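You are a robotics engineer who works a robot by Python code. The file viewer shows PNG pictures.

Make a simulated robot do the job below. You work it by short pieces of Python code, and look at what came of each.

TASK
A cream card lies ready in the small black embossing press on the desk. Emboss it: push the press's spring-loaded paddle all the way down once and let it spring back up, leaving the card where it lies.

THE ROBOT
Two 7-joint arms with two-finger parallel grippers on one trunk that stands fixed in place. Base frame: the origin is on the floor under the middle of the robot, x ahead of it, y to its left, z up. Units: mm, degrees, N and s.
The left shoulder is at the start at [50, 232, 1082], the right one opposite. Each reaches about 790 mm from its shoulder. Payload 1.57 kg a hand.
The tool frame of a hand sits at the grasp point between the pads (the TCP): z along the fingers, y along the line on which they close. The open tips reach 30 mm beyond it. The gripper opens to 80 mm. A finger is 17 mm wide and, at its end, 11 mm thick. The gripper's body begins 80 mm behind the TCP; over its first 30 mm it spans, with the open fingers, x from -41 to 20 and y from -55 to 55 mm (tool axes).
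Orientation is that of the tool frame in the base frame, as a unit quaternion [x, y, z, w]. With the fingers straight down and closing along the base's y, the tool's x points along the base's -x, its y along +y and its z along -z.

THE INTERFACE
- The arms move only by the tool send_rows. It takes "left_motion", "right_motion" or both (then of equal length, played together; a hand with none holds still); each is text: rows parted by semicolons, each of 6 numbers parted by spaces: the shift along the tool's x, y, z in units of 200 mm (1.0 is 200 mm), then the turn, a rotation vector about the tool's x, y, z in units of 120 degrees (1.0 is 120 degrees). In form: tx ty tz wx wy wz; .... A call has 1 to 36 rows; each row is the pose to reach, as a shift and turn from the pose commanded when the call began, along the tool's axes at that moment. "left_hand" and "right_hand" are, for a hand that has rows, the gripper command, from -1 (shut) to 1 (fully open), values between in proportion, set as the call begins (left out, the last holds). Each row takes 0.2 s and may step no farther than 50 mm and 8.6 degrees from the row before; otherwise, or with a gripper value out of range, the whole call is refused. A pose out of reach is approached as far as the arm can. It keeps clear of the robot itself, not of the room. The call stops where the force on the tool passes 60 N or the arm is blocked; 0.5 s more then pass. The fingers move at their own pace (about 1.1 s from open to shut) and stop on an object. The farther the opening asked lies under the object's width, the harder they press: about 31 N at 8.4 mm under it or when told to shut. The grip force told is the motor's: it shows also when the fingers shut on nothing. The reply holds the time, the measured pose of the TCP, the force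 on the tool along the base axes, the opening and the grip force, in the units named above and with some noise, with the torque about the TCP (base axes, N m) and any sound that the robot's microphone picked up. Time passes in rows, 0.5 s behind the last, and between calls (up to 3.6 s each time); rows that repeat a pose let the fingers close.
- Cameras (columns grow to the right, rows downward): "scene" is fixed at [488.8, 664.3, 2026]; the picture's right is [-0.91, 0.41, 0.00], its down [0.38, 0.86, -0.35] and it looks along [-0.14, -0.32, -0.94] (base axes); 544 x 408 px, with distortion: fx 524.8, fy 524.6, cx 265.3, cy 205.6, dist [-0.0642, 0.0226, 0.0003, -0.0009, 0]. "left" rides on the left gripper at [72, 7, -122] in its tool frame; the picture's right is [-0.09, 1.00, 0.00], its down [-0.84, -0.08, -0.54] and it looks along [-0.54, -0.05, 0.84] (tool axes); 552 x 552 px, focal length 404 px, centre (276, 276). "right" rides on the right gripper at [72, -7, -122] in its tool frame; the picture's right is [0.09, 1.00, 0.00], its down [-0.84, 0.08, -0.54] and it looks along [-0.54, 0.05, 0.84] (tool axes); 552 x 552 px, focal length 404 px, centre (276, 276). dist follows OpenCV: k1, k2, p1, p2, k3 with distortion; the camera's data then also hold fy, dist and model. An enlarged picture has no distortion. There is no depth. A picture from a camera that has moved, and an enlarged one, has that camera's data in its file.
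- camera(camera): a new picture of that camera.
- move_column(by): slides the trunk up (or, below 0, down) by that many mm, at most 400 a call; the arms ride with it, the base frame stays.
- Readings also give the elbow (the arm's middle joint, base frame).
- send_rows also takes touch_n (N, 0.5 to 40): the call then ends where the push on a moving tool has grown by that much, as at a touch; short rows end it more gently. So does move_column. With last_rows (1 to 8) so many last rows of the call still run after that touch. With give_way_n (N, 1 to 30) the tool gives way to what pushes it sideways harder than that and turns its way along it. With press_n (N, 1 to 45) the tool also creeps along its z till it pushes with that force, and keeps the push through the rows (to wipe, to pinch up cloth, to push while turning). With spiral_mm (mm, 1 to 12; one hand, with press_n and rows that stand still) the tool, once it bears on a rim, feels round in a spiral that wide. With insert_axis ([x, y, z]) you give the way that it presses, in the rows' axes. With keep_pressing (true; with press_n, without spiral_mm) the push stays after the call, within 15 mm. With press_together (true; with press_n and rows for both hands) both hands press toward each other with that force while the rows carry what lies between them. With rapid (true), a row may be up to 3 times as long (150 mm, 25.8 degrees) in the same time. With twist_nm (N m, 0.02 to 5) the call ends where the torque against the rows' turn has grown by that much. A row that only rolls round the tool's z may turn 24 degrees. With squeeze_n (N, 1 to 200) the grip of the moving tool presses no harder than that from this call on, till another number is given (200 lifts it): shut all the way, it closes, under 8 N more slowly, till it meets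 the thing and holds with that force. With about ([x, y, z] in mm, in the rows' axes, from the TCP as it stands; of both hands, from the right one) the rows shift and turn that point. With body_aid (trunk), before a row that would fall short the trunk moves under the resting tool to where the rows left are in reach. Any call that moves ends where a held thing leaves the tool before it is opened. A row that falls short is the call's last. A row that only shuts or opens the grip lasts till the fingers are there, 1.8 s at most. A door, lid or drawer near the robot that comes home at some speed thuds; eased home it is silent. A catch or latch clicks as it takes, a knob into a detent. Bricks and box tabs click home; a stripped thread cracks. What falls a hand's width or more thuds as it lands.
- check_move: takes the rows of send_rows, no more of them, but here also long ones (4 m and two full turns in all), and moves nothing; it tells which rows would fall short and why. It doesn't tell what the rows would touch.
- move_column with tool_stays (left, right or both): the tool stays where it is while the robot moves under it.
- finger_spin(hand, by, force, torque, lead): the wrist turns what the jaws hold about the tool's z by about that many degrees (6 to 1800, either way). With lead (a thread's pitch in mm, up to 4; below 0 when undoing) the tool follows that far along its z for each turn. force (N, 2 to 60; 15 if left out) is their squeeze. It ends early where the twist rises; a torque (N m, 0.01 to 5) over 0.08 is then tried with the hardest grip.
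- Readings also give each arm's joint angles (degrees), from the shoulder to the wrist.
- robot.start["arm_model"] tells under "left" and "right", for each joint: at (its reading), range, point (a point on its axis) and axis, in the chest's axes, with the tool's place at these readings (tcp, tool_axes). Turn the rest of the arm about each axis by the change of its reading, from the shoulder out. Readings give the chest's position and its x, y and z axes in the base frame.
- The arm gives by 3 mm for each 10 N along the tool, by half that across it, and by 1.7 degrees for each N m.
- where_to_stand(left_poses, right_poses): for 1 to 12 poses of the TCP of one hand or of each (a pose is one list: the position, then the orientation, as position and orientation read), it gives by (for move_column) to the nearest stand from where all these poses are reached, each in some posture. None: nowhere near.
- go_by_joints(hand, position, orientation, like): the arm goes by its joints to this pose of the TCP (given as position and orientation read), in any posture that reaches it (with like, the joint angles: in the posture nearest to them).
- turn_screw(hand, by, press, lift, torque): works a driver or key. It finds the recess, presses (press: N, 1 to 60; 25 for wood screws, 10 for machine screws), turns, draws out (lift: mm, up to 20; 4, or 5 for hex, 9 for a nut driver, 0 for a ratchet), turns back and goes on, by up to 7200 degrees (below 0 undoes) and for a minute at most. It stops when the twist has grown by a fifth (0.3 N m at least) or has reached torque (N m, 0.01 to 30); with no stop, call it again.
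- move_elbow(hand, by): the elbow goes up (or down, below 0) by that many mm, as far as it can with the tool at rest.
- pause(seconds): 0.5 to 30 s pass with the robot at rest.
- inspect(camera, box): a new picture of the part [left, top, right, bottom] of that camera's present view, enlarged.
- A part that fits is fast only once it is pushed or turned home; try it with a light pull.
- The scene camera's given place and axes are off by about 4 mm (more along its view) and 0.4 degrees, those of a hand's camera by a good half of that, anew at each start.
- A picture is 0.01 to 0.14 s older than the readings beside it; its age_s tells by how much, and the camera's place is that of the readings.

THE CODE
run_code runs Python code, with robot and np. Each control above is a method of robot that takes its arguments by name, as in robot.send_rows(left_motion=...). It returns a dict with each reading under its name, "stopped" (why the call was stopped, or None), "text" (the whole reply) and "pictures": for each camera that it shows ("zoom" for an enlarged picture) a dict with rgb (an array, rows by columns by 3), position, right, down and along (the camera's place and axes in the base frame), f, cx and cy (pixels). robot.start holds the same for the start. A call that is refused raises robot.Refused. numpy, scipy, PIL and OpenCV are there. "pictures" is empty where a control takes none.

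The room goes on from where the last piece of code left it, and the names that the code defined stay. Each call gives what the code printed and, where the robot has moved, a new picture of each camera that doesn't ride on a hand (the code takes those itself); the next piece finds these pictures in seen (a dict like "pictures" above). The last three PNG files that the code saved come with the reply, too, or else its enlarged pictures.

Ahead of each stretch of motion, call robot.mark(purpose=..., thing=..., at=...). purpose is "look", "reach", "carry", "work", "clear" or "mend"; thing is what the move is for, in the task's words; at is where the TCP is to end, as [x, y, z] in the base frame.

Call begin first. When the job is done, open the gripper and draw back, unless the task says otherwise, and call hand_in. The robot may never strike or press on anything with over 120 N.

Request:
begin()

```text
The code runs in /workdir/runs/start0.
time_s: 0.0
left_position: [199.8, 284.1, 1138.7]
left_orientation: [0.0, 1.0, 0.0, 0.001]
left_contact_force: [0.2, -0.1, -0.1]
left_torque: [0.01, -0.01, -0.02]
left_grip_width: 79.7
left_gripper_force: 0.0
left_joint angles: [21.3, 125.4, 28.5, 123.1, -30.9, 105.9, -135.3]
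left_elbow: [0.9, 464.0, 1252.6]
right_position: [342.9, 57.6, 1097.1]
right_orientation: [0.0, 1.0, 0.001, 0.0]
right_contact_force: [-0.4, 0.0, 0.6]
right_torque: [0.01, 0.03, -0.02]
right_grip_width: 80.2
right_gripper_force: 0.0
right_joint angles: [126.3, 1.5, -88.3, 80.4, -54.4, 97.8, -98.0]
right_elbow: [289.9, -219.7, 1256.6]
trunk travel left (down, up): [-250.0, 193.0]
chest position: [-0.5, -0.5, 1080.5]
chest axes: [[1.0, 0.0, 0.0], [0.0, 1.0, 0.0], [0.0, 0.0, 1.0]]
at 0 s; pictures: scene
```

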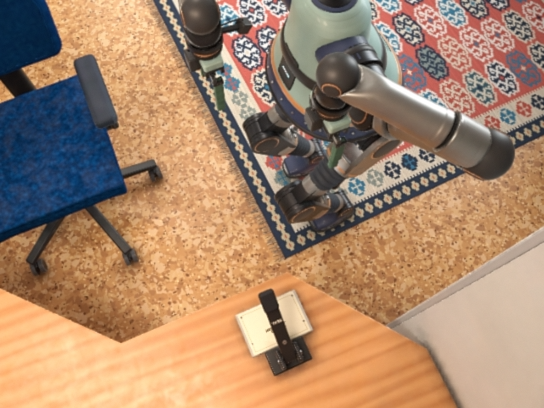

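```python
from PIL import Image
print(robot.start.keys())
s=robot.start['pictures']['scene']
print({k:v for k,v in s.items() if k!='rgb'})
z=robot.inspect(camera='scene',box=[220,275,330,385])
zp=z['pictures']['zoom']
print({k:v for k,v in zp.items() if k!='rgb'}, zp['rgb'].shape)
Image.fromarray(zp['rgb']).save('z.png')
l=robot.camera(camera='left'); Image.fromarray(l['pictures']['left']['rgb']).save('l.png')
r=robot.camera(camera='right'); Image.fromarray(r['pictures']['right']['rgb']).save('r.png')
print(robot.start['arm_model'])
```

```text
dict_keys(['stopped', 'text', 'time_s', 'left_position', 'left_orientation', 'left_contact_force', 'left_torque', 'left_grip_width', 'left_gripper_force', 'left_joint angles', 'left_elbow', 'right_position', 'right_orientation', 'right_contact_force', 'right_torque', 'right_grip_width', 'right_gripper_force', 'right_joint angles', 'right_elbow', 'trunk travel left (down, up)', 'chest position', 'chest axes', 'pictures', 'arm_model'])
{'position': array([ 488.8,  664.3, 2026. ]), 'right': array([-0.9139,  0.406 ,  0.    ]), 'down': array([ 0.3802,  0.8559, -0.3505]), 'along': array([-0.1423, -0.3203, -0.9366]), 'f': 524.8, 'cx': 265.3, 'cy': 205.6, 'fy': 524.6, 'dist': array([-0.0642,  0.0226,  0.0003, -0.0009,  0.    ]), 'model': 'radial', 'age_s': 0.093}
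{'position': array([ 488.8,  664.3, 2026. ]), 'right': array([-0.9139,  0.406 ,  0.    ]), 'down': array([ 0.3802,  0.8559, -0.3505]), 'along': array([-0.1423, -0.3203, -0.9366]), 'f': 1929.1, 'cx': 235.7, 'cy': -255.5, 'age_s': 0.093} (410, 544, 3)
{'left': {'at': [21.25, 125.45, 28.49, 123.12, -30.94, 105.93, -135.26], 'range': [[-66.0, 170.0], [-23.0, 147.0], [-147.0, 147.0], [2.0, 144.0], [-164.0, 164.0], [-115.0, 115.0], [-172.0, 172.0]], 'point': [[50.0, 167.7, 0.0], [50.0, 232.1, 0.0], [31.4, 304.1, 47.8], [1.7, 466.5, 172.8], [67.8, 415.4, 214.3], [200.2, 284.2, 267.6], [200.2, 284.2, 212.6]], 'axis': [[0.0, -1.0, 0.0], [0.932, 0.0, 0.3625], [0.2102, -0.8147, -0.5405], [0.7041, 0.5097, -0.4945], [-0.683, 0.6768, -0.2748], [0.7039, 0.7103, -0.0002], [-0.0001, 0.0004, 1.0]], 'slides': [False, False, False, False, False, False, False], 'tcp': [200.2, 284.1, 57.6], 'tool_axes': [[-1.0, 0.0001, -0.0001], [0.0001, 1.0, -0.0004], [0.0001, -0.0004, -1.0]]}, 'right': {'at': [126.26, 1.52, -88.31, 80.39, -54.42, 97.85, -98.05], 'range': [[-66.0, 170.0], [-23.0, 147.0], [-147.0, 147.0], [2.0, 144.0], [-164.0, 164.0], [-115.0, 115.0], [-172.0, 172.0]], 'point': [[50.0, -167.7, 0.0], [50.0, -232.1, 0.0], [121.2, -234.4, 52.2], [287.5, -219.9, 174.9], [316.0, -134.3, 199.0], [342.8, 55.8, 225.7], [342.8, 55.8, 170.7]], 'axis': [[0.0, -1.0, 0.0], [0.5915, 0.0, -0.8063], [0.806, -0.0264, 0.5913], [-0.5919, -0.0295, 0.8055], [0.1384, 0.9808, 0.1377], [-0.9902, 0.1397, -0.0001], [0.0003, 0.0011, -1.0]], 'slides': [False, False, False, False, False, False, False], 'tcp': [342.8, 56.0, 15.7], 'tool_axes': [[-1.0, -0.0002, -0.0003], [-0.0002, 1.0, 0.0011], [0.0003, 0.0011, -1.0]]}}
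at 0 s; pictures: z.png, l.png, r.png
```

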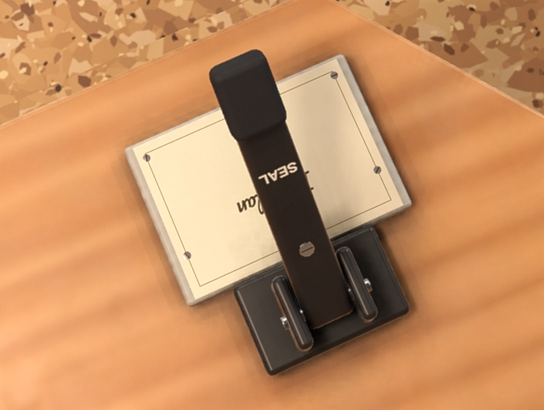

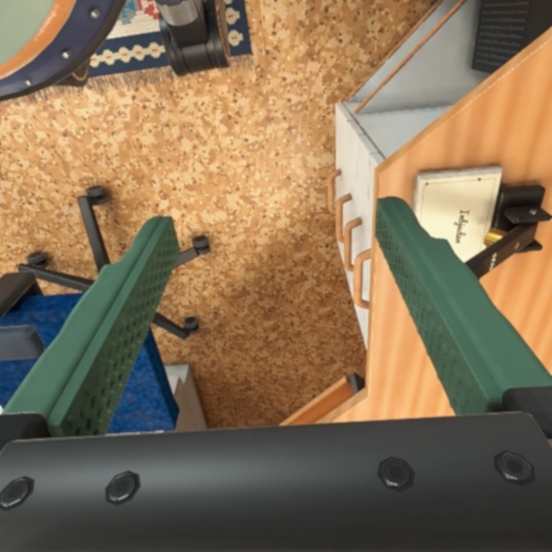

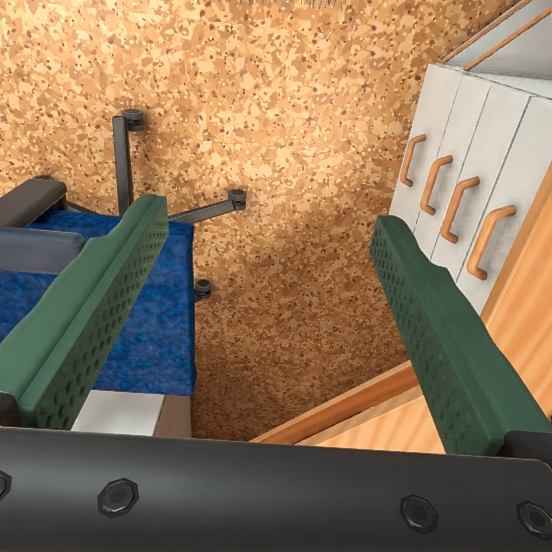

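```python
zl=robot.inspect(camera='left',box=[402,150,552,300])['pictures']['zoom']
print({k:v for k,v in zl.items() if k!='rgb'}, zl['rgb'].shape)
Image.fromarray(zl['rgb']).resize((1104,1104),Image.LANCZOS).save('zl.png')
zs=robot.inspect(camera='scene',box=[220,285,340,380])['pictures']['zoom']
print({k:v for k,v in zs.items() if k!='rgb'}, zs['rgb'].shape)
Image.fromarray(zs['rgb']).resize((zs['rgb'].shape[1]*2,zs['rgb'].shape[0]*2),Image.LANCZOS).save('zs.png')
```

```text
{'position': array([ 127.6,  291.5, 1260.7]), 'right': array([ 0.0928,  0.9956, -0.0016]), 'down': array([ 0.8375, -0.0773,  0.541 ]), 'along': array([ 0.5385, -0.0515, -0.841 ]), 'f': 1486.1, 'cx': -463.7, 'cy': 463.7, 'age_s': 0.02} (552, 552, 3)
{'position': array([ 488.8,  664.3, 2026. ]), 'right': array([-0.9139,  0.406 ,  0.    ]), 'down': array([ 0.3802,  0.8559, -0.3505]), 'along': array([-0.1423, -0.3203, -0.9366]), 'f': 2230.5, 'cx': 208.6, 'cy': -338.1, 'age_s': 0.093} (410, 544, 3)
at 0 s; pictures: zl.png, zs.png
```

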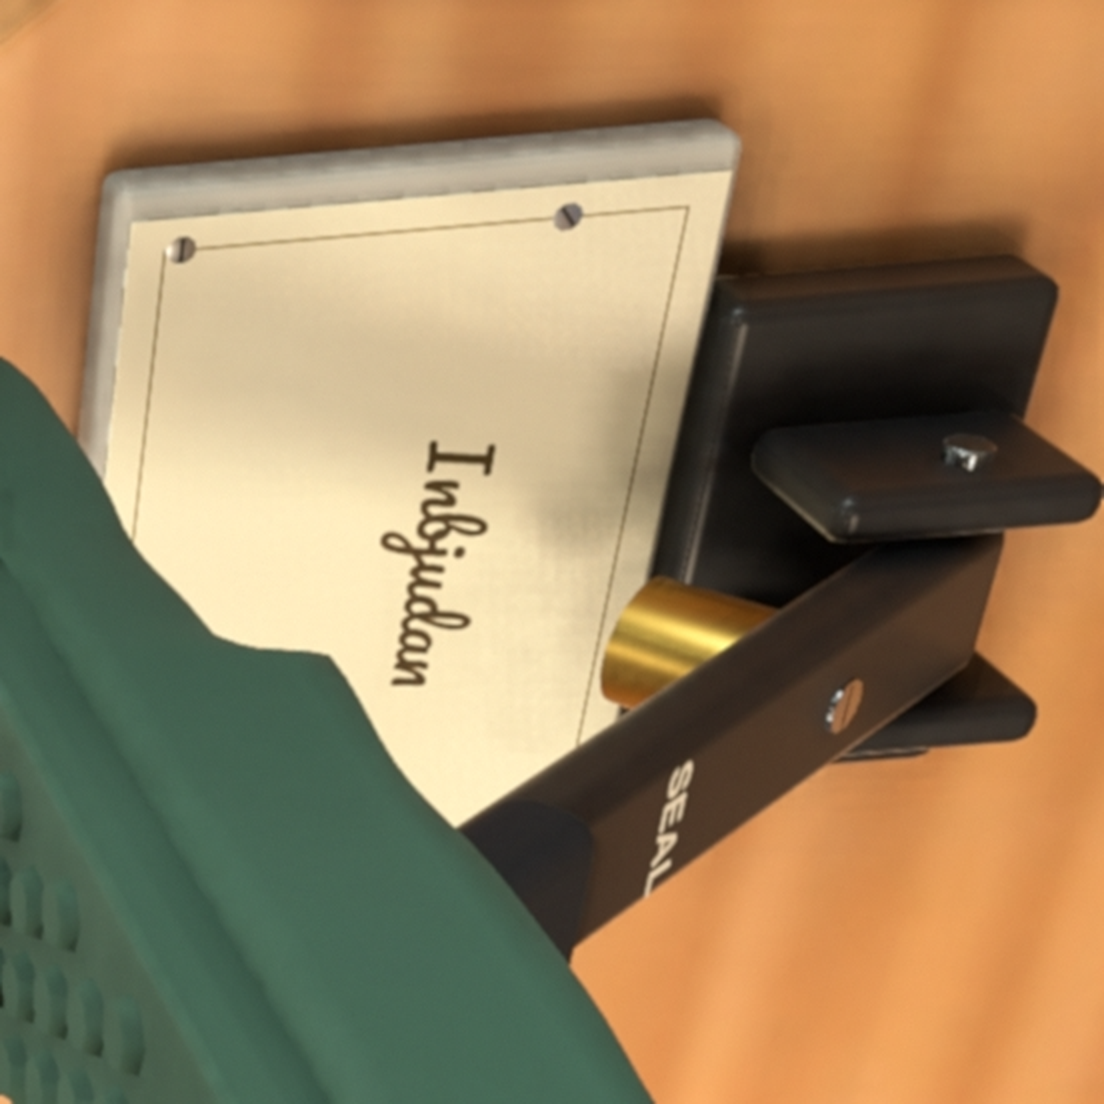

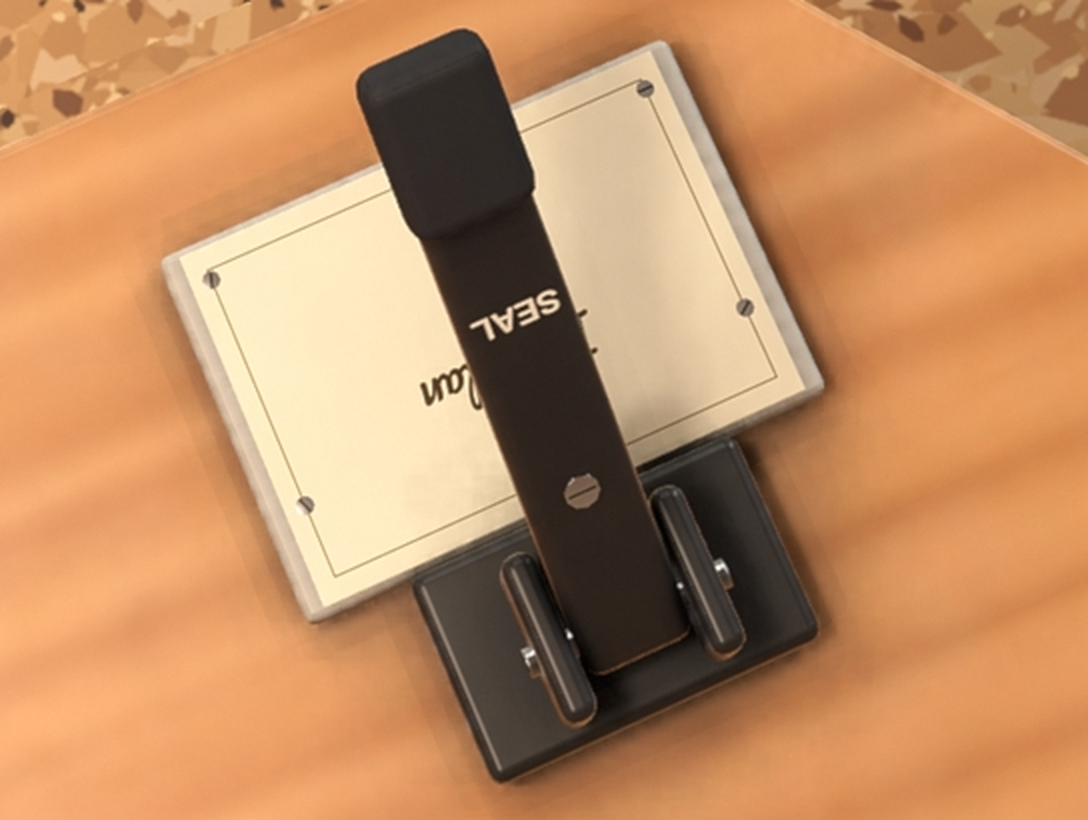

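```python
def ray(p,u,v,sc=2):
    u=(u+0.5)/sc-0.5; v=(v+0.5)/sc-0.5
    d=p['along']+p['right']*(u-p['cx'])/p['f']+p['down']*(v-p['cy'])/p['f']
    return np.array(p['position'],float), d/np.linalg.norm(d)
def tri(*rs):
    A=np.zeros((3,3));b=np.zeros(3)
    for o,d in rs:
        M=np.eye(3)-np.outer(d,d);A+=M;b+=M@o
    x=np.linalg.solve(A,b)
    return x,[np.linalg.norm((np.eye(3)-np.outer(d,d))@(x-o)) for o,d in rs]
def atz(r,z):
    o,d=r; return o+d*(z-o[2])/d[2]
pairs={'screwA':((645,89),(180,250)),'screwB':((745,308),(568,216)),'cardline':((777,376),(689,206)),'leverscrew':((582,491),(845,706)),
'S':((556,297),(682,764)),'L':((474,332),(652,892)),'pin':((727,572),(970,448)),'heel':((690,632),(1002,540)),'heel2':((598,672),(972,662)),'padcorner':((530,188),(590,830)),'basecorner':((818,630),(1055,290))}
P={}
for k,(a,b) in pairs.items():
    x,e=tri(ray(zs,*a),ray(zl,*b));P[k]=x;print(k,x.round(1),np.round(e,1))
```

```text
screwA [330.  469.1 750.6] [0.7 0.7]
screwB [330.3 536.8 750.3] [0.8 0.8]
cardline [330.2 557.4 750.7] [0.8 0.8]
leverscrew [397.9 568.8 813. ] [0.9 0.9]
S [385.9 524.1 846.9] [1.1 1.1]
L [409.4 523.6 847.8] [0.9 0.9]
pin [368.5 601.1 777.6] [0.6 0.6]
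heel [385.2 610.5 779.7] [0.4 0.4]
heel2 [411.1 610.7 779.1] [1. 1.]
padcorner [382.3 499.2 870. ] [1.4 1.4]
basecorner [350.2 623.7 754.3] [0.4 0.4]
at 0 s; pictures: none, as the robot has not moved
```

```python
zs2=robot.inspect(camera='scene',box=[245,280,295,330])['pictures']['zoom']
im=zs2['rgb'].astype(float)
Image.fromarray((255*(im/255)**0.5).astype(np.uint8)).resize((im.shape[1]*2,im.shape[0]*2),Image.LANCZOS).save('zs2.png')
a=np.radians(38);U=np.array([0,-np.cos(a),np.sin(a)]);N=np.array([0,np.sin(a),np.cos(a)])
H=np.array([398,601,777.6])
for k in P: print(k,((P[k]-H)@U).round(1),((P[k]-H)@N).round(1))
def onpl(r,off):
    o,d=r; t=((H+N*off-o)@N)/(d@N); return o+t*d
for uv in [(357,85),(470,28),(372,108),(487,60),(420,235),(533,188),(450,145)]:
    x=onpl(ray(zs,*uv),10); print(uv,x.round(1),((x-H)@U).round(1))
for uv in [(213,279),(306,505),(645,89),(745,308),(333,576),(777,376)]:
    print(uv,atz(ray(zs,*uv),750.5).round(1))
```

```text
screwA 87.3 -102.5
screwB 33.8 -61.1
cardline 17.8 -48.0
leverscrew 47.2 8.1
S 103.2 7.3
L 104.2 7.7
pin -0.0 0.1
heel -6.2 7.5
heel2 -6.7 7.2
padcorner 137.1 10.1
basecorner -32.3 -4.4
(357, 85) [415.3 461.  899.7] 185.5
(470, 28) [383.3 459.5 900.8] 187.4
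(372, 108) [413.9 467.  895. ] 177.8
(487, 60) [382.1 467.6 894.5] 177.1
(420, 235) [414.2 497.8 871. ] 138.8
(533, 188) [382.6 498.5 870.4] 137.9
(450, 145) [398.7 481.8 883.4] 159.1
(213, 279) [464.8 467.9 750.5]
(306, 505) [465.5 535.5 750.5]
(645, 89) [330.5 468.6 750.5]
(745, 308) [330.9 536.3 750.5]
(333, 576) [466.3 556.  750.5]
(777, 376) [330.8 556.9 750.5]
at 0 s; pictures: zs2.png
```

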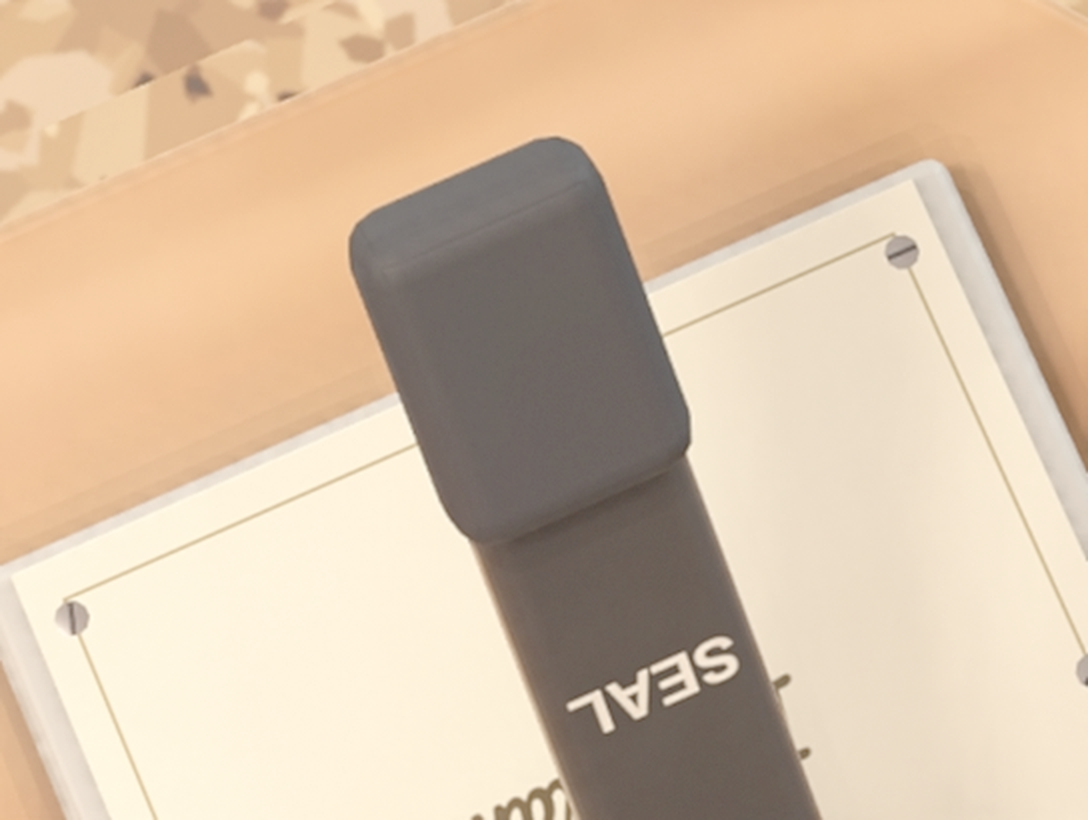

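```python
import cv2
from scipy.spatial.transform import Rotation as R
def proj(p,X,sc=2):
    d=np.array(X)-p['position']; z=d@p['along']
    return np.stack([(p['cx']+p['f']*(d@p['right'])/z+0.5)*sc-0.5,(p['cy']+p['f']*(d@p['down'])/z+0.5)*sc-0.5],-1)
img=np.array(Image.open('zl.png')).copy()
for L,c in [(20,(255,0,0)),(26,(0,255,0)),(32,(0,0,255))]:
    th=np.linspace(0,2*np.pi,60)
    X=H+47.2*U-L*N+12*(np.outer(np.cos(th),U)+np.outer(np.sin(th),[1,0,0]))
    cv2.polylines(img,[proj(zl,X).astype(np.int32)],True,c,1)
Image.fromarray(img).save('ov.png')
state=dict(robot.start)
def rows_for(pts,st):
    Rm=R.from_quat(st['left_orientation']).as_matrix(); p0=np.array(st.get('cmd',st['left_position']))
    return '; '.join(' '.join('%.5f'%v for v in list(Rm.T@(np.array(p)-p0)/200)+[0,0,0]) for p in pts)
def tcp_at(deg,r=166,off=10):
    a=np.radians(deg);u=np.array([0,-np.cos(a),np.sin(a)]);n=np.array([0,np.sin(a),np.cos(a)])
    return H+r*u+off*n+np.array([0,11,30])
pts=[tcp_at(d) for d in (47,38,30,20,10,0,-5)]
print(np.round(pts,1))
print(robot.check_move(left_motion=rows_for(pts,state))['text'])
```

```text
[[398.  506.1 935.8]
 [398.  487.3 917.7]
 [398.  473.2 899.3]
 [398.  459.4 873.8]
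 [398.  450.3 846.3]
 [398.  446.  817.6]
 [398.  445.8 803.1]]
left hand would fall short: row 1 (row 1: joint 7 at its end (1 is at the shoulder); short by 9.0 mm and 0.0 degrees; another posture of the arm reaches the last pose; with body_aid the robot looks for a place from which the rows are in reach)
at 0 s; pictures: scene, ov.png
```

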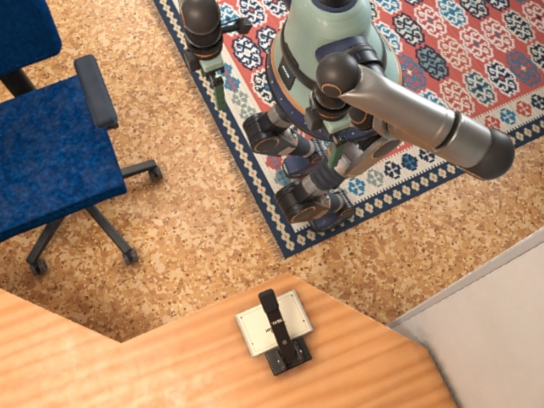

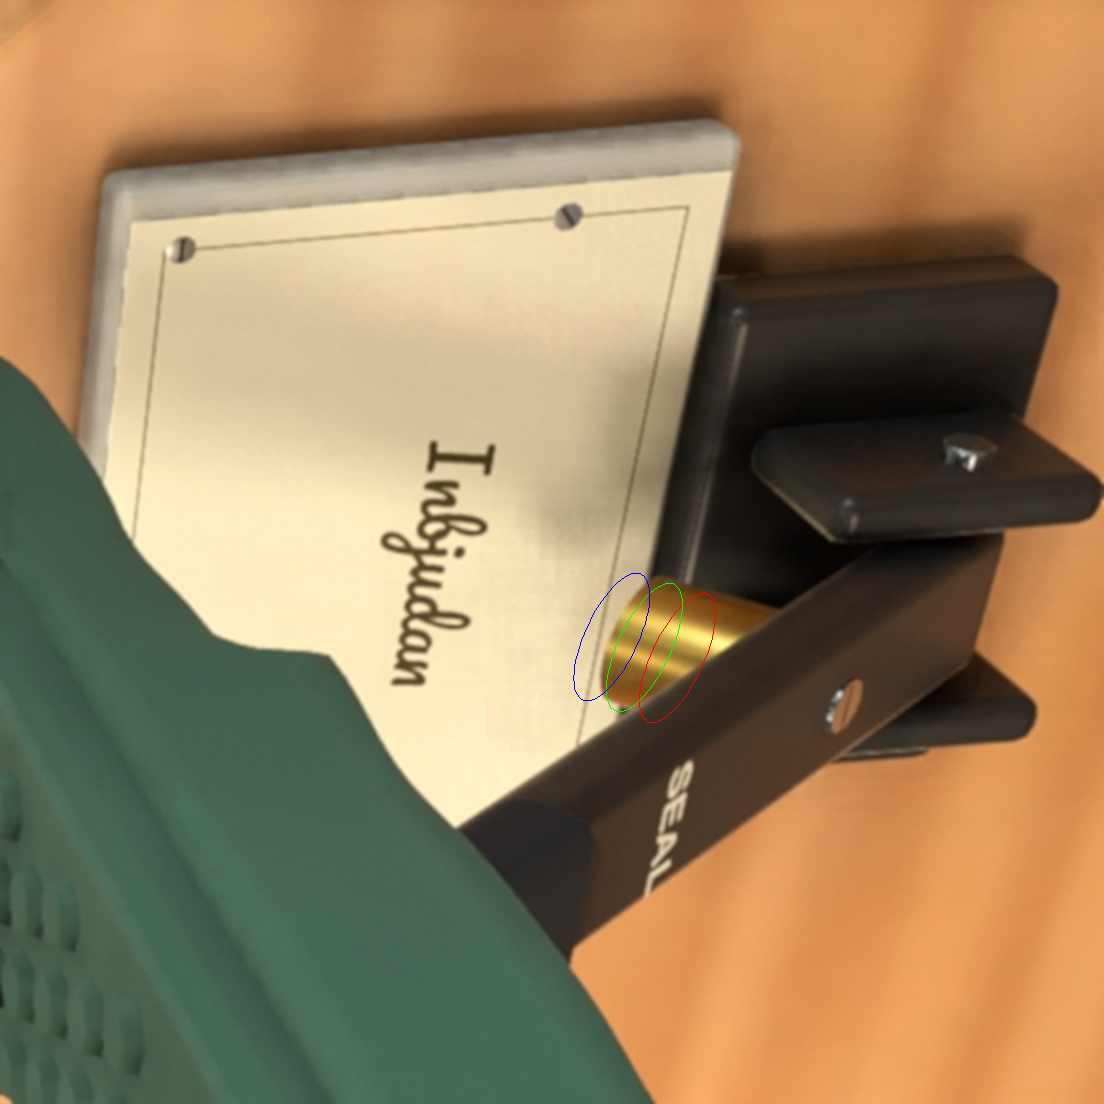

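```python
def rows_pose(poses,p0,R0):
    out=[]
    for p,Rr in poses:
        t=R0.inv().apply(np.array(p)-p0)/200; w=np.degrees((R0.inv()*Rr).as_rotvec())/120
        out.append(' '.join('%.5f'%v for v in list(t)+list(w)))
    return '; '.join(out)
p0=np.array(robot.start['left_position']);R0=R.from_quat(robot.start['left_orientation'])
Rdown=R.from_quat([0,1,0,0]); Rg=R.from_euler('z',90,degrees=True)*Rdown
print(Rg.as_matrix().round(2))
def tcp_at(deg,r=163,off=10):
    a=np.radians(deg);u=np.array([0,-np.cos(a),np.sin(a)]);n=np.array([0,np.sin(a),np.cos(a)])
    return H+r*u+off*n+np.array([0,8,30])
pre=tcp_at(46)
n=15
v=np.minimum(np.minimum(np.arange(1,n+1)/3,1),(n+1-np.arange(1,n+1))/4); sfrac=np.cumsum(v)/v.sum()
rv=(R0.inv()*Rg).as_rotvec()
mid=np.array([350,440,1030])
appr=[((1-s)**2*p0+2*s*(1-s)*mid+s*s*pre, R0*R.from_rotvec(rv*s)) for s in sfrac]
print(np.round([a[0] for a in appr],0), np.diff(np.r_[0,sfrac]).max()*90, np.linalg.norm(np.diff([p0]+[a[0] for a in appr],axis=0),axis=1).round(0))
arc=[(tcp_at(d),Rg) for d in (38,30,20,10,0,-5)]
print(robot.check_move(left_motion=rows_pose(appr+arc,p0,R0))['text'])
```

```text
[[-0. -1.  0.]
 [-1.  0.  0.]
 [-0.  0. -1.]]
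[[ 208.  292. 1133.]
 [ 223.  308. 1121.]
 [ 245.  332. 1104.]
 [ 266.  354. 1087.]
 [ 285.  374. 1070.]
 [ 304.  394. 1053.]
 [ 320.  412. 1037.]
 [ 336.  430. 1020.]
 [ 350.  446. 1004.]
 [ 363.  460.  988.]
 [ 375.  474.  971.]
 [ 385.  487.  956.]
 [ 392.  495.  944.]
 [ 396.  500.  936.]
 [ 398.  503.  932.]] 7.200000000000006 [13. 25. 36. 35. 33. 32. 30. 28. 27. 26. 24. 23. 16. 10.  5.]
every row is in reach
at 0 s; pictures: scene
```

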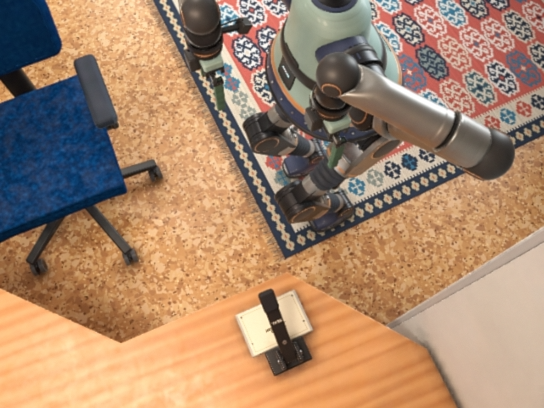

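```python
robot.mark(purpose='reach',thing="embossing press's paddle",at=[float(x) for x in pre])
r1=robot.send_rows(left_motion=rows_pose(appr,p0,R0),left_hand=-1)
print(r1['text'])
c1=robot.camera(camera='left')['pictures']['left']
Image.fromarray(c1['rgb']).resize((1104,1104),Image.LANCZOS).save('l1.png')
zs3=robot.inspect(camera='scene',box=[210,260,350,380])['pictures']['zoom']
Image.fromarray(zs3['rgb']).save('zs3.png')
```

```text
time_s: 3.5
left_position: [398.6, 503.7, 931.2]
left_orientation: [-0.706, 0.708, 0.002, -0.003]
left_contact_force: [-0.1, 0.0, 0.4]
left_torque: [0.02, 0.0, 0.04]
left_grip_width: 0.0
left_gripper_force: 24.2
left_joint angles: [-21.9, 118.8, 5.9, 87.3, -61.4, 74.8, -89.6]
left_elbow: [121.7, 490.3, 1208.1]
right_position: [342.8, 57.6, 1097.2]
right_orientation: [0.0, 1.0, 0.001, 0.0]
right_contact_force: [-0.4, 1.2, -0.2]
right_torque: [-0.01, -0.05, 0.0]
right_grip_width: 80.2
right_gripper_force: 0.1
right_joint angles: [126.2, 1.5, -88.3, 80.4, -54.4, 97.8, -98.0]
right_elbow: [289.3, -216.9, 1254.0]
left joints allow a turn about the tool's z of: [80.0, -280.0]
trunk travel left (down, up): [-250.0, 193.0]
chest position: [-0.6, -0.5, 1080.7]
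chest axes: [[1.0, 0.0, 0.0001], [0.0, 1.0, 0.0], [-0.0001, 0.0, 1.0]]
at 3 s; pictures: scene, l1.png, zs3.png
```

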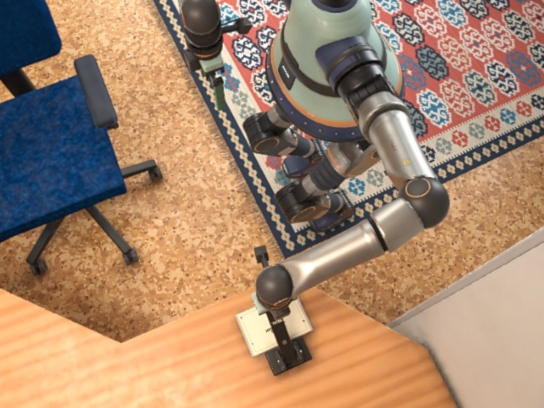

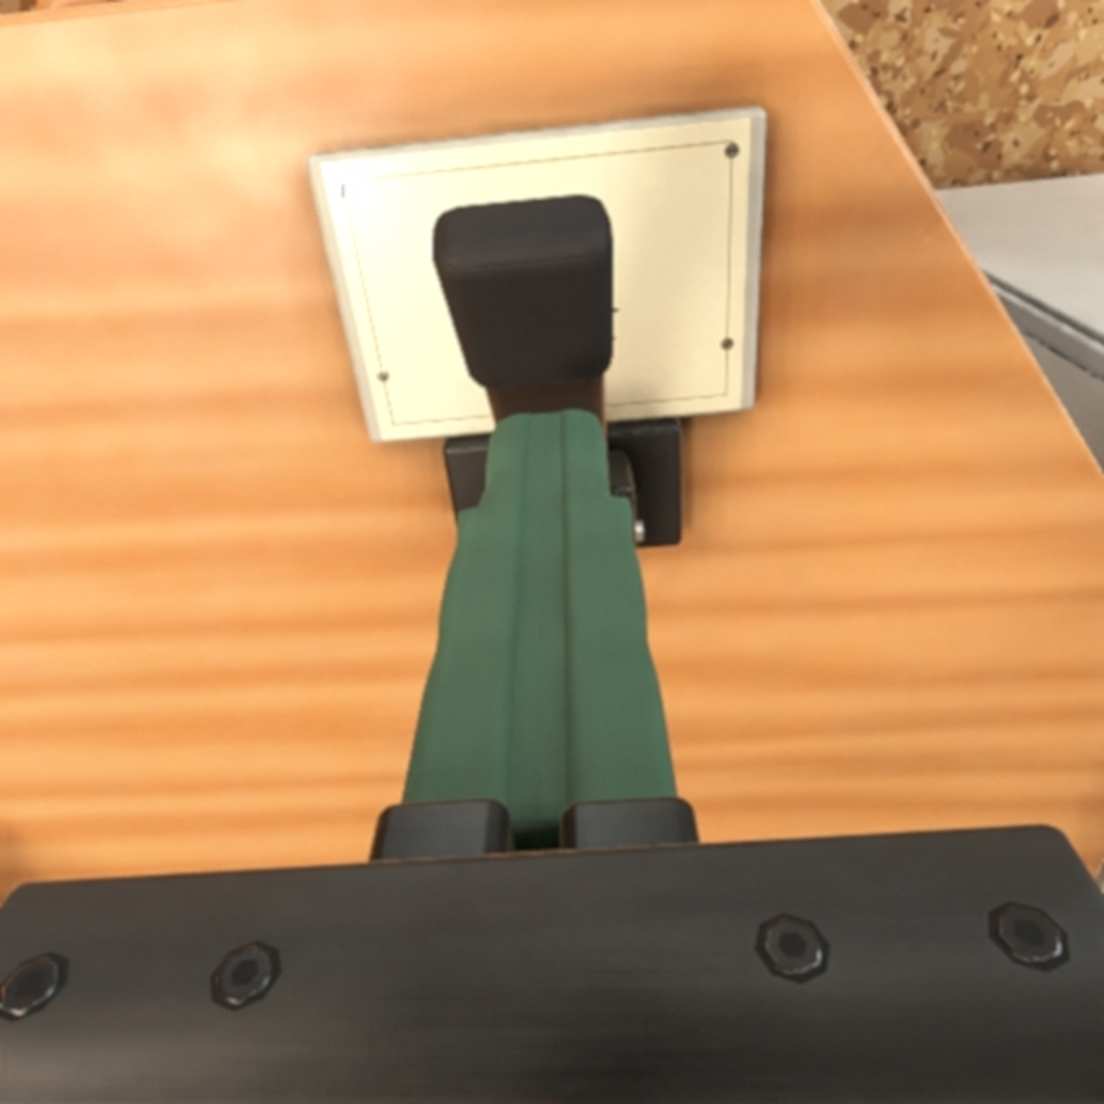

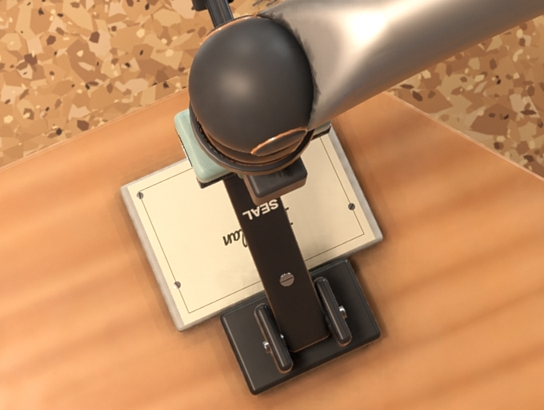

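```python
img=np.array(Image.open('l1.png')).copy()
X=[H+r*U+10*N+np.array([dx,0,0]) for r,dx in [(137,-16),(137,16),(179,16),(179,-16)]]
cv2.polylines(img,[proj(c1,np.array(X)).astype(np.int32)],True,(255,0,0),1)
for q in [P['screwA'],P['screwB'],P['pin'],[465.5,535.5,750.5],[464.8,467.9,750.5],H+163*U+10*N, np.array(r1['left_position'])+[0,-8,-30]]:
    u=proj(c1,np.array(q)); cv2.circle(img,tuple(int(round(x)) for x in u),3,(0,255,255),1); print(np.round(q,1),u.round(1))
Image.fromarray(img[80:620,280:820]).resize((1080,1080),Image.LANCZOS).save('ov.png')
for k,a,b,c in [('A',(645,89),(180,250),(731,150)),('B',(745,308),(568,216),(727,344)),('pin',(727,572),(970,448),(641,530))]:
    print(k,tri(ray(zs,*a),ray(zl,*b),ray(c1,*c)), tri(ray(zl,*b),ray(c1,*c)))
```

```text
[330.  469.1 750.6] [743.7 140.3]
[330.3 536.8 750.3] [737.  337.9]
[368.5 601.1 777.6] [649.  527.5]
[465.5 535.5 750.5] [385.9 367.6]
[464.8 467.9 750.5] [347.5 177.8]
[398.  478.7 885.8] [541.8 301. ]
[398.6 495.7 901.2] [546.9 408. ]
A (array([331.53042313, 470.29945803, 748.11315876]), [np.float64(2.3794244102841264), np.float64(0.9627229891826923), np.float64(2.7569626631783417)]) (array([332.70777382, 472.55880394, 742.52417747]), [np.float64(0.14844159803514925), np.float64(0.1484415980349467)])
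B (array([331.61069488, 537.8170622 , 748.92321133]), [np.float64(1.9173739070944782), np.float64(1.3370285587416153), np.float64(2.541235139429722)]) (array([332.61379394, 541.12620375, 742.82915398]), [np.float64(0.23039565264435408), np.float64(0.23039565264438427)])
pin (array([369.65547476, 601.61133469, 777.04505515]), [np.float64(1.2515604196765666), np.float64(1.3296939677276978), np.float64(2.0386484490061645)]) (array([371.17741712, 605.68296382, 771.28964099]), [np.float64(0.10426613505956063), np.float64(0.10426613505944488)])
at 3 s; pictures: ov.png
```

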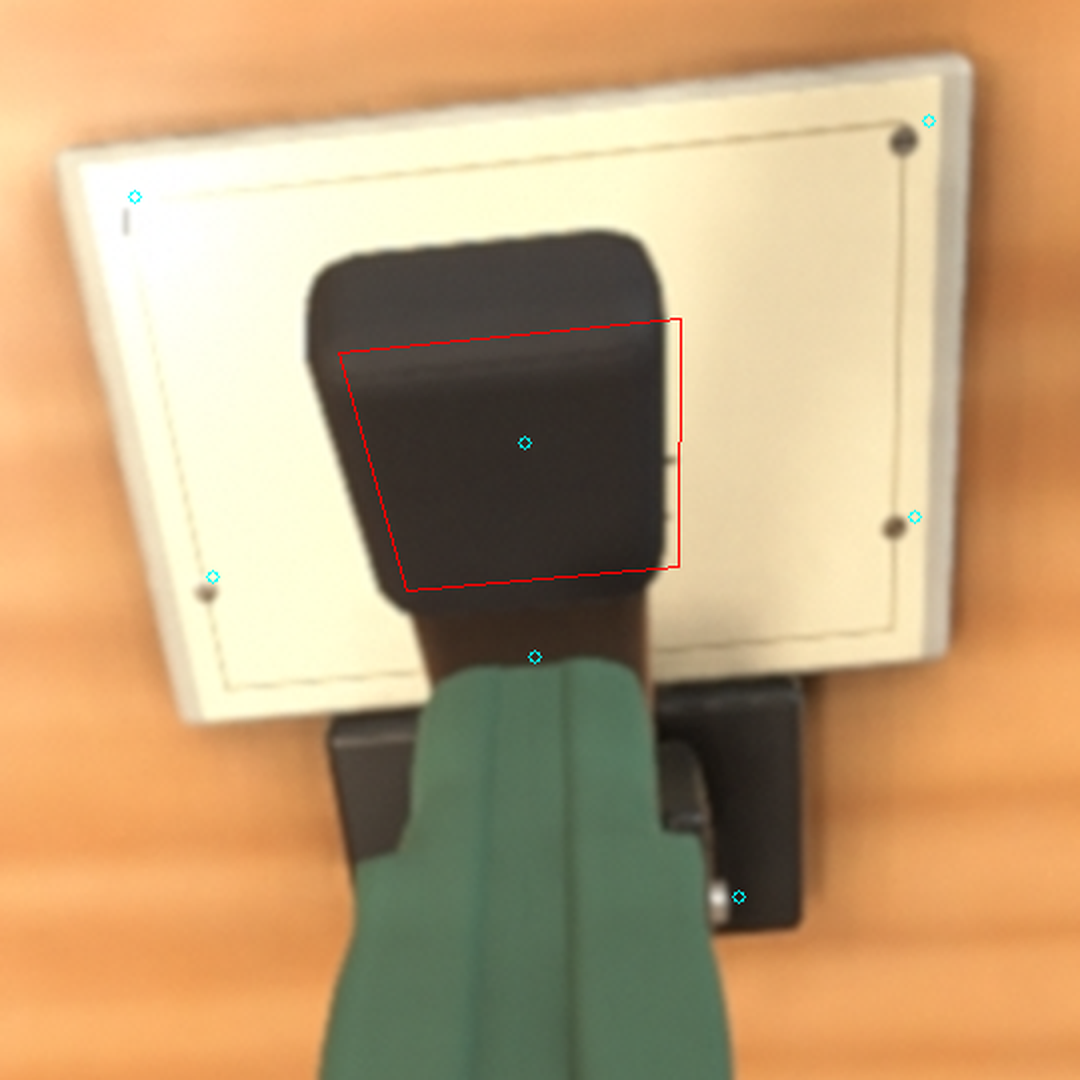

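```python
H=np.array([400.3,603,774.5])
degs=list(np.arange(43.5,5.9,-2.5))+list(np.arange(5.25,-6.1,-0.75))
rr=lambda d: 160+3*np.clip((d-38)/8,0,1)
down=[(tcp_at(d,rr(d)),Rg) for d in degs]
print(len(down),down[0][0],down[-1][0])
robot.mark(purpose='work',thing="embossing press's paddle",at=[float(x) for x in tcp_at(0,160)])
r2=robot.send_rows(left_motion=rows_pose(down,pre,Rg),touch_n=30)
print(r2['text'])
c2=robot.camera(camera='left')['pictures']['left']
Image.fromarray(c2['rgb']).resize((1104,1104),Image.LANCZOS).save('l2.png')
zs4=robot.inspect(camera='scene',box=[220,285,340,380])['pictures']['zoom']
Image.fromarray(zs4['rgb']).resize((1088,820),Image.LANCZOS).save('zs4.png')
```

```text
32 [400.3        500.32756175 923.31020713] [400.3        450.83121211 797.72066483]
time_s: 11.6
left_position: [401.0, 451.8, 816.8]
left_orientation: [-0.706, 0.708, 0.001, -0.003]
left_contact_force: [-3.2, -0.7, 7.3]
left_torque: [-0.06, 0.08, -0.03]
left_grip_width: 0.0
left_gripper_force: 24.6
left_joint angles: [-41.6, 120.9, 10.0, 95.4, -65.8, 55.2, -78.4]
left_elbow: [166.1, 481.5, 1185.1]
right_position: [342.4, 57.1, 1097.6]
right_orientation: [0.0, 1.0, 0.001, 0.001]
right_contact_force: [0.7, 0.6, -0.2]
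right_torque: [0.01, 0.0, 0.0]
right_grip_width: 80.2
right_gripper_force: 0.1
right_joint angles: [126.3, 1.5, -88.3, 80.4, -54.4, 97.9, -98.1]
right_elbow: [286.8, -221.8, 1254.8]
left joints allow a turn about the tool's z of: [90.0, -270.0]
trunk travel left (down, up): [-250.0, 192.0]
chest position: [-1.0, -0.9, 1080.5]
chest axes: [[1.0, 0.0, 0.0007], [0.0, 1.0, 0.0005], [-0.0007, -0.0005, 1.0]]
heard: thud
stopped in row 31 (left hand): the force on the tool changed by as much as was asked; the commanded pose now lies on the row's line, as far along as the tool got
at 12 s; pictures: scene, l2.png, zs4.png
```

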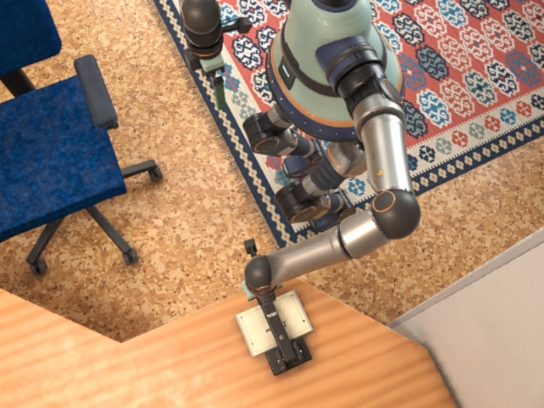

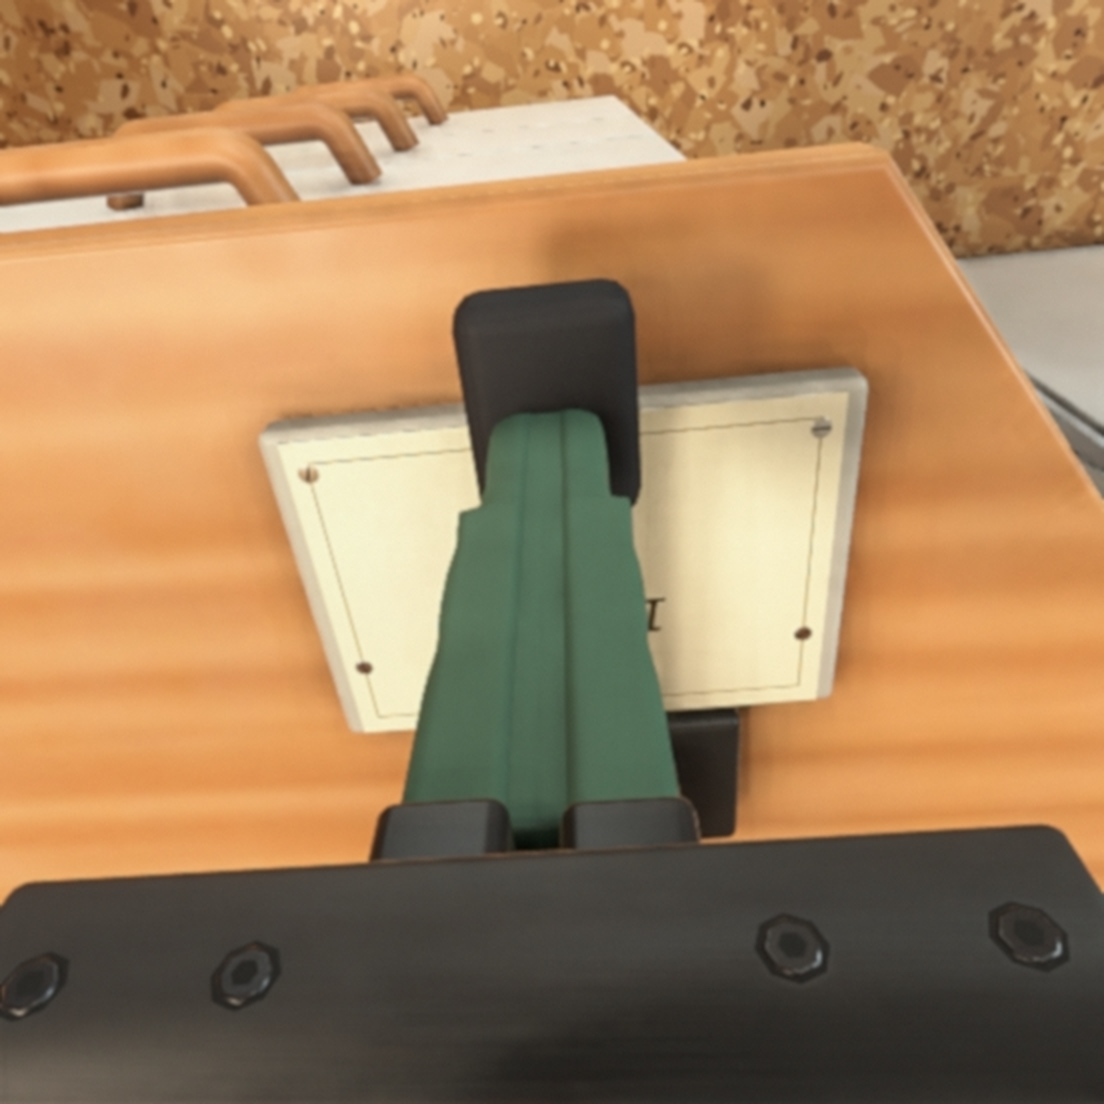

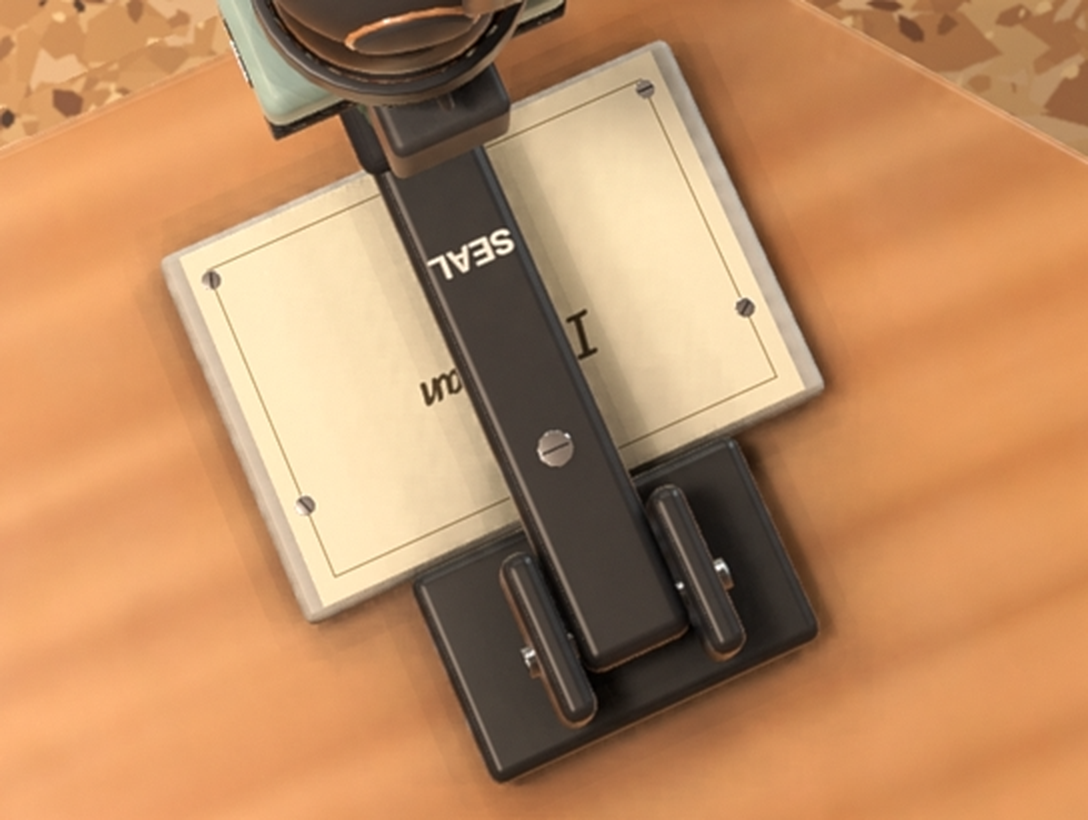

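```python
from scipy.optimize import least_squares
H0=np.array([398,601.1,777.6])
def rot(Pt,dd):
    return H0+R.from_rotvec([np.radians(dd),0,0]).apply(Pt-H0)
# points as rays from first scene zoom, at triangulated depth
pp={k:atz(ray(zs,*uv),P[k][2]) for k,uv in [('leverscrew',(582,491)),('S',(556,297)),('L',(474,332))]}
obs={'leverscrew':(555,448),'S':(510,236),'L':(431,268)}
for dd in (30,34,36,38,40,42):
    print(dd,[ (proj(zs4,rot(pp[k],dd))-obs[k]).round(1) for k in obs])
# pad end in the hand camera
for uv in [(460,325),(630,305),(545,312)]:
    print(uv,atz(ray(c2,*uv),786.8).round(1))
for k,a,b in [('A',(731,150),(821,427)),('B',(727,344),(803,633)),('C',(383,376),(364,667))]:
    print(k,tri(ray(c1,*a),ray(c2,*b)))
print(tri(ray(zl,180,250),ray(c2,821,427)),tri(ray(zl,568,216),ray(c2,803,633)))
zz=robot.inspect(camera='scene',box=[262,320,302,360])['pictures']['zoom']
Image.fromarray(zz['rgb']).save('zz.png')
rc=robot.camera(camera='right')['pictures']['right']; Image.fromarray(rc['rgb']).save('r.png')
```

```text
30 [array([3.8, 5.1]), array([4. , 4.6]), array([3.8, 4.7])]
34 [array([2.1, 3.4]), array([1.6, 4.6]), array([1.8, 4.4])]
36 [array([1.4, 2.9]), array([0.7, 5.3]), array([1.1, 4.9])]
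38 [array([0.7, 2.5]), array([0. , 6.4]), array([0.6, 5.9])]
40 [array([0.2, 2.4]), array([-0.5,  7.9]), array([0.3, 7.3])]
42 [array([-0.3,  2.5]), array([-0.8,  9.8]), array([0.2, 9.1])]
(460, 325) [415.8 423.8 786.8]
(630, 305) [383.9 423.2 786.8]
(545, 312) [399.7 423.  786.8]
A (array([332.44794298, 472.60180111, 742.65535182]), [np.float64(0.23982513509293402), np.float64(0.23982513509300382)])
B (array([332.23515438, 541.44384955, 742.43925171]), [np.float64(0.24637029329840018), np.float64(0.2463702932983223)])
C (array([469.52282318, 541.99515286, 741.2126152 ]), [np.float64(0.10078378909045864), np.float64(0.1007837890904092)])
(array([332.43616225, 472.16579676, 743.34172217]), [np.float64(0.036909791886421586), np.float64(0.03690979188626931)]) (array([332.34497036, 540.52618474, 743.51781219]), [np.float64(0.018396900978279652), np.float64(0.018396900978244705)])
at 12 s; pictures: zz.png, r.png
```

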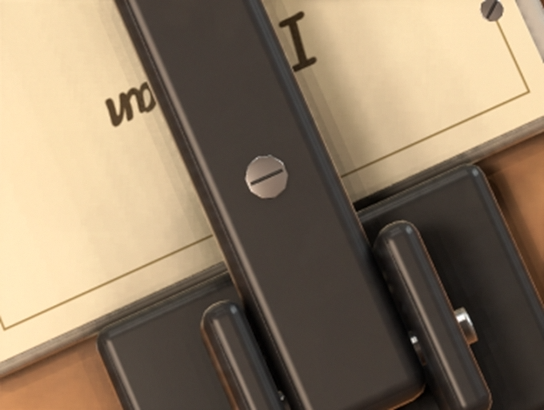

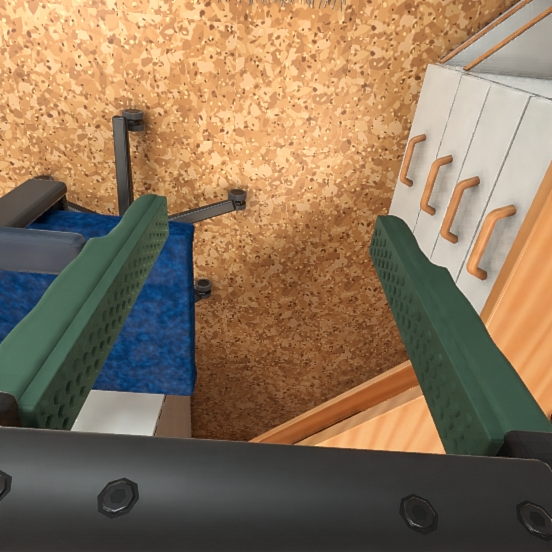

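```python
pc=np.array([400.3,451.0,814.8])
H=np.array([400.3,603.5,773.5])
up=[(tcp_at(d,160.5+2.5*np.clip((d-38)/8,0,1)),Rg) for d in (2.5,6,11,17,23,29,34,38.5,43)]
e=np.array([399,503,936.]); up.append((e,Rg))
end=np.array([270,470,1040.])
n=8
v=np.minimum(np.minimum(np.arange(1,n+1)/2,1),(n+1-np.arange(1,n+1))/3); sf=np.cumsum(v)/v.sum()
mid=np.array([385,505,1010.])
back=[((1-s)**2*e+2*s*(1-s)*mid+s*s*end,Rg) for s in sf]
chk=robot.check_move(left_motion=rows_pose(up+back,pc,Rg))['text']; print(chk)
if 'every row' in chk:
    robot.mark(purpose='work',thing="embossing press's paddle",at=[float(x) for x in e])
    r3=robot.send_rows(left_motion=rows_pose(up,pc,Rg))
    print(r3['text'])
    if r3['stopped'] is None and np.linalg.norm(r3['left_contact_force'])<3:
        robot.mark(purpose='clear',thing="embossing press",at=[float(x) for x in end])
        r4=robot.send_rows(left_motion=rows_pose(back,e,Rg),left_hand=1)
        print(r4['text'])
    c3=robot.camera(camera='left')['pictures']['left']
    Image.fromarray(c3['rgb']).save('l3.png')
    u=proj(c3,np.array([400.5,550,755]),1); print(u)
    b=[int(max(0,u[0]-70)),int(max(0,u[1]-80))]; b+= [b[0]+140,b[1]+140]
    z5=robot.inspect(camera='left',box=b)['pictures']['zoom']
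    Image.fromarray(z5['rgb']).resize((1104,1104),Image.LANCZOS).save('z5.png')
    zs5=robot.inspect(camera='scene',box=[220,285,340,380])['pictures']['zoom']
    Image.fromarray(zs5['rgb']).resize((1088,820),Image.LANCZOS).save('zs5.png')
```

```text
every row is in reach
time_s: 14.0
left_position: [399.6, 503.5, 935.6]
left_orientation: [-0.706, 0.708, 0.0, -0.002]
left_contact_force: [0.6, -1.0, -0.6]
left_torque: [0.0, 0.01, 0.01]
left_grip_width: 0.0
left_gripper_force: 24.9
left_joint angles: [-22.1, 119.0, 6.7, 86.8, -61.3, 75.5, -89.8]
left_elbow: [120.8, 487.8, 1208.1]
right_position: [343.1, 57.6, 1097.2]
right_orientation: [0.0, 1.0, 0.001, 0.0]
right_contact_force: [0.0, 0.8, 0.1]
right_torque: [-0.01, 0.02, 0.02]
right_grip_width: 80.2
right_gripper_force: 0.1
right_joint angles: [126.2, 1.5, -88.3, 80.4, -54.4, 97.8, -98.0]
right_elbow: [288.7, -219.7, 1255.6]
left joints allow a turn about the tool's z of: [80.0, -280.0]
trunk travel left (down, up): [-250.0, 192.0]
chest position: [-0.4, -0.5, 1080.7]
chest axes: [[1.0, 0.0, -0.0001], [0.0, 1.0, 0.0], [0.0001, 0.0, 1.0]]
time_s: 15.9
left_position: [270.8, 471.0, 1038.7]
left_orientation: [-0.705, 0.709, -0.002, 0.002]
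left_contact_force: [0.2, 0.0, 0.0]
left_torque: [0.01, 0.01, 0.0]
left_grip_width: 79.9
left_gripper_force: 0.1
left_joint angles: [31.1, 123.4, -21.1, 110.1, -58.7, 92.6, -84.5]
left_elbow: [-15.3, 482.9, 1224.7]
right_position: [342.9, 57.5, 1097.2]
right_orientation: [0.0, 1.0, 0.001, 0.0]
right_contact_force: [0.8, 0.5, 0.3]
right_torque: [-0.02, 0.01, 0.02]
right_grip_width: 80.2
right_gripper_force: 0.2
right_joint angles: [126.3, 1.5, -88.3, 80.3, -54.4, 97.9, -98.1]
right_elbow: [288.1, -221.3, 1256.5]
left joints allow a turn about the tool's z of: [90.0, -270.0]
trunk travel left (down, up): [-250.0, 192.0]
chest position: [-0.5, -0.6, 1080.4]
chest axes: [[1.0, 0.0, 0.0], [0.0, 1.0, 0.0001], [0.0, -0.0001, 1.0]]
[161.81024772 198.9251766 ]
at 16 s; pictures: scene, l3.png, z5.png, zs5.png
```

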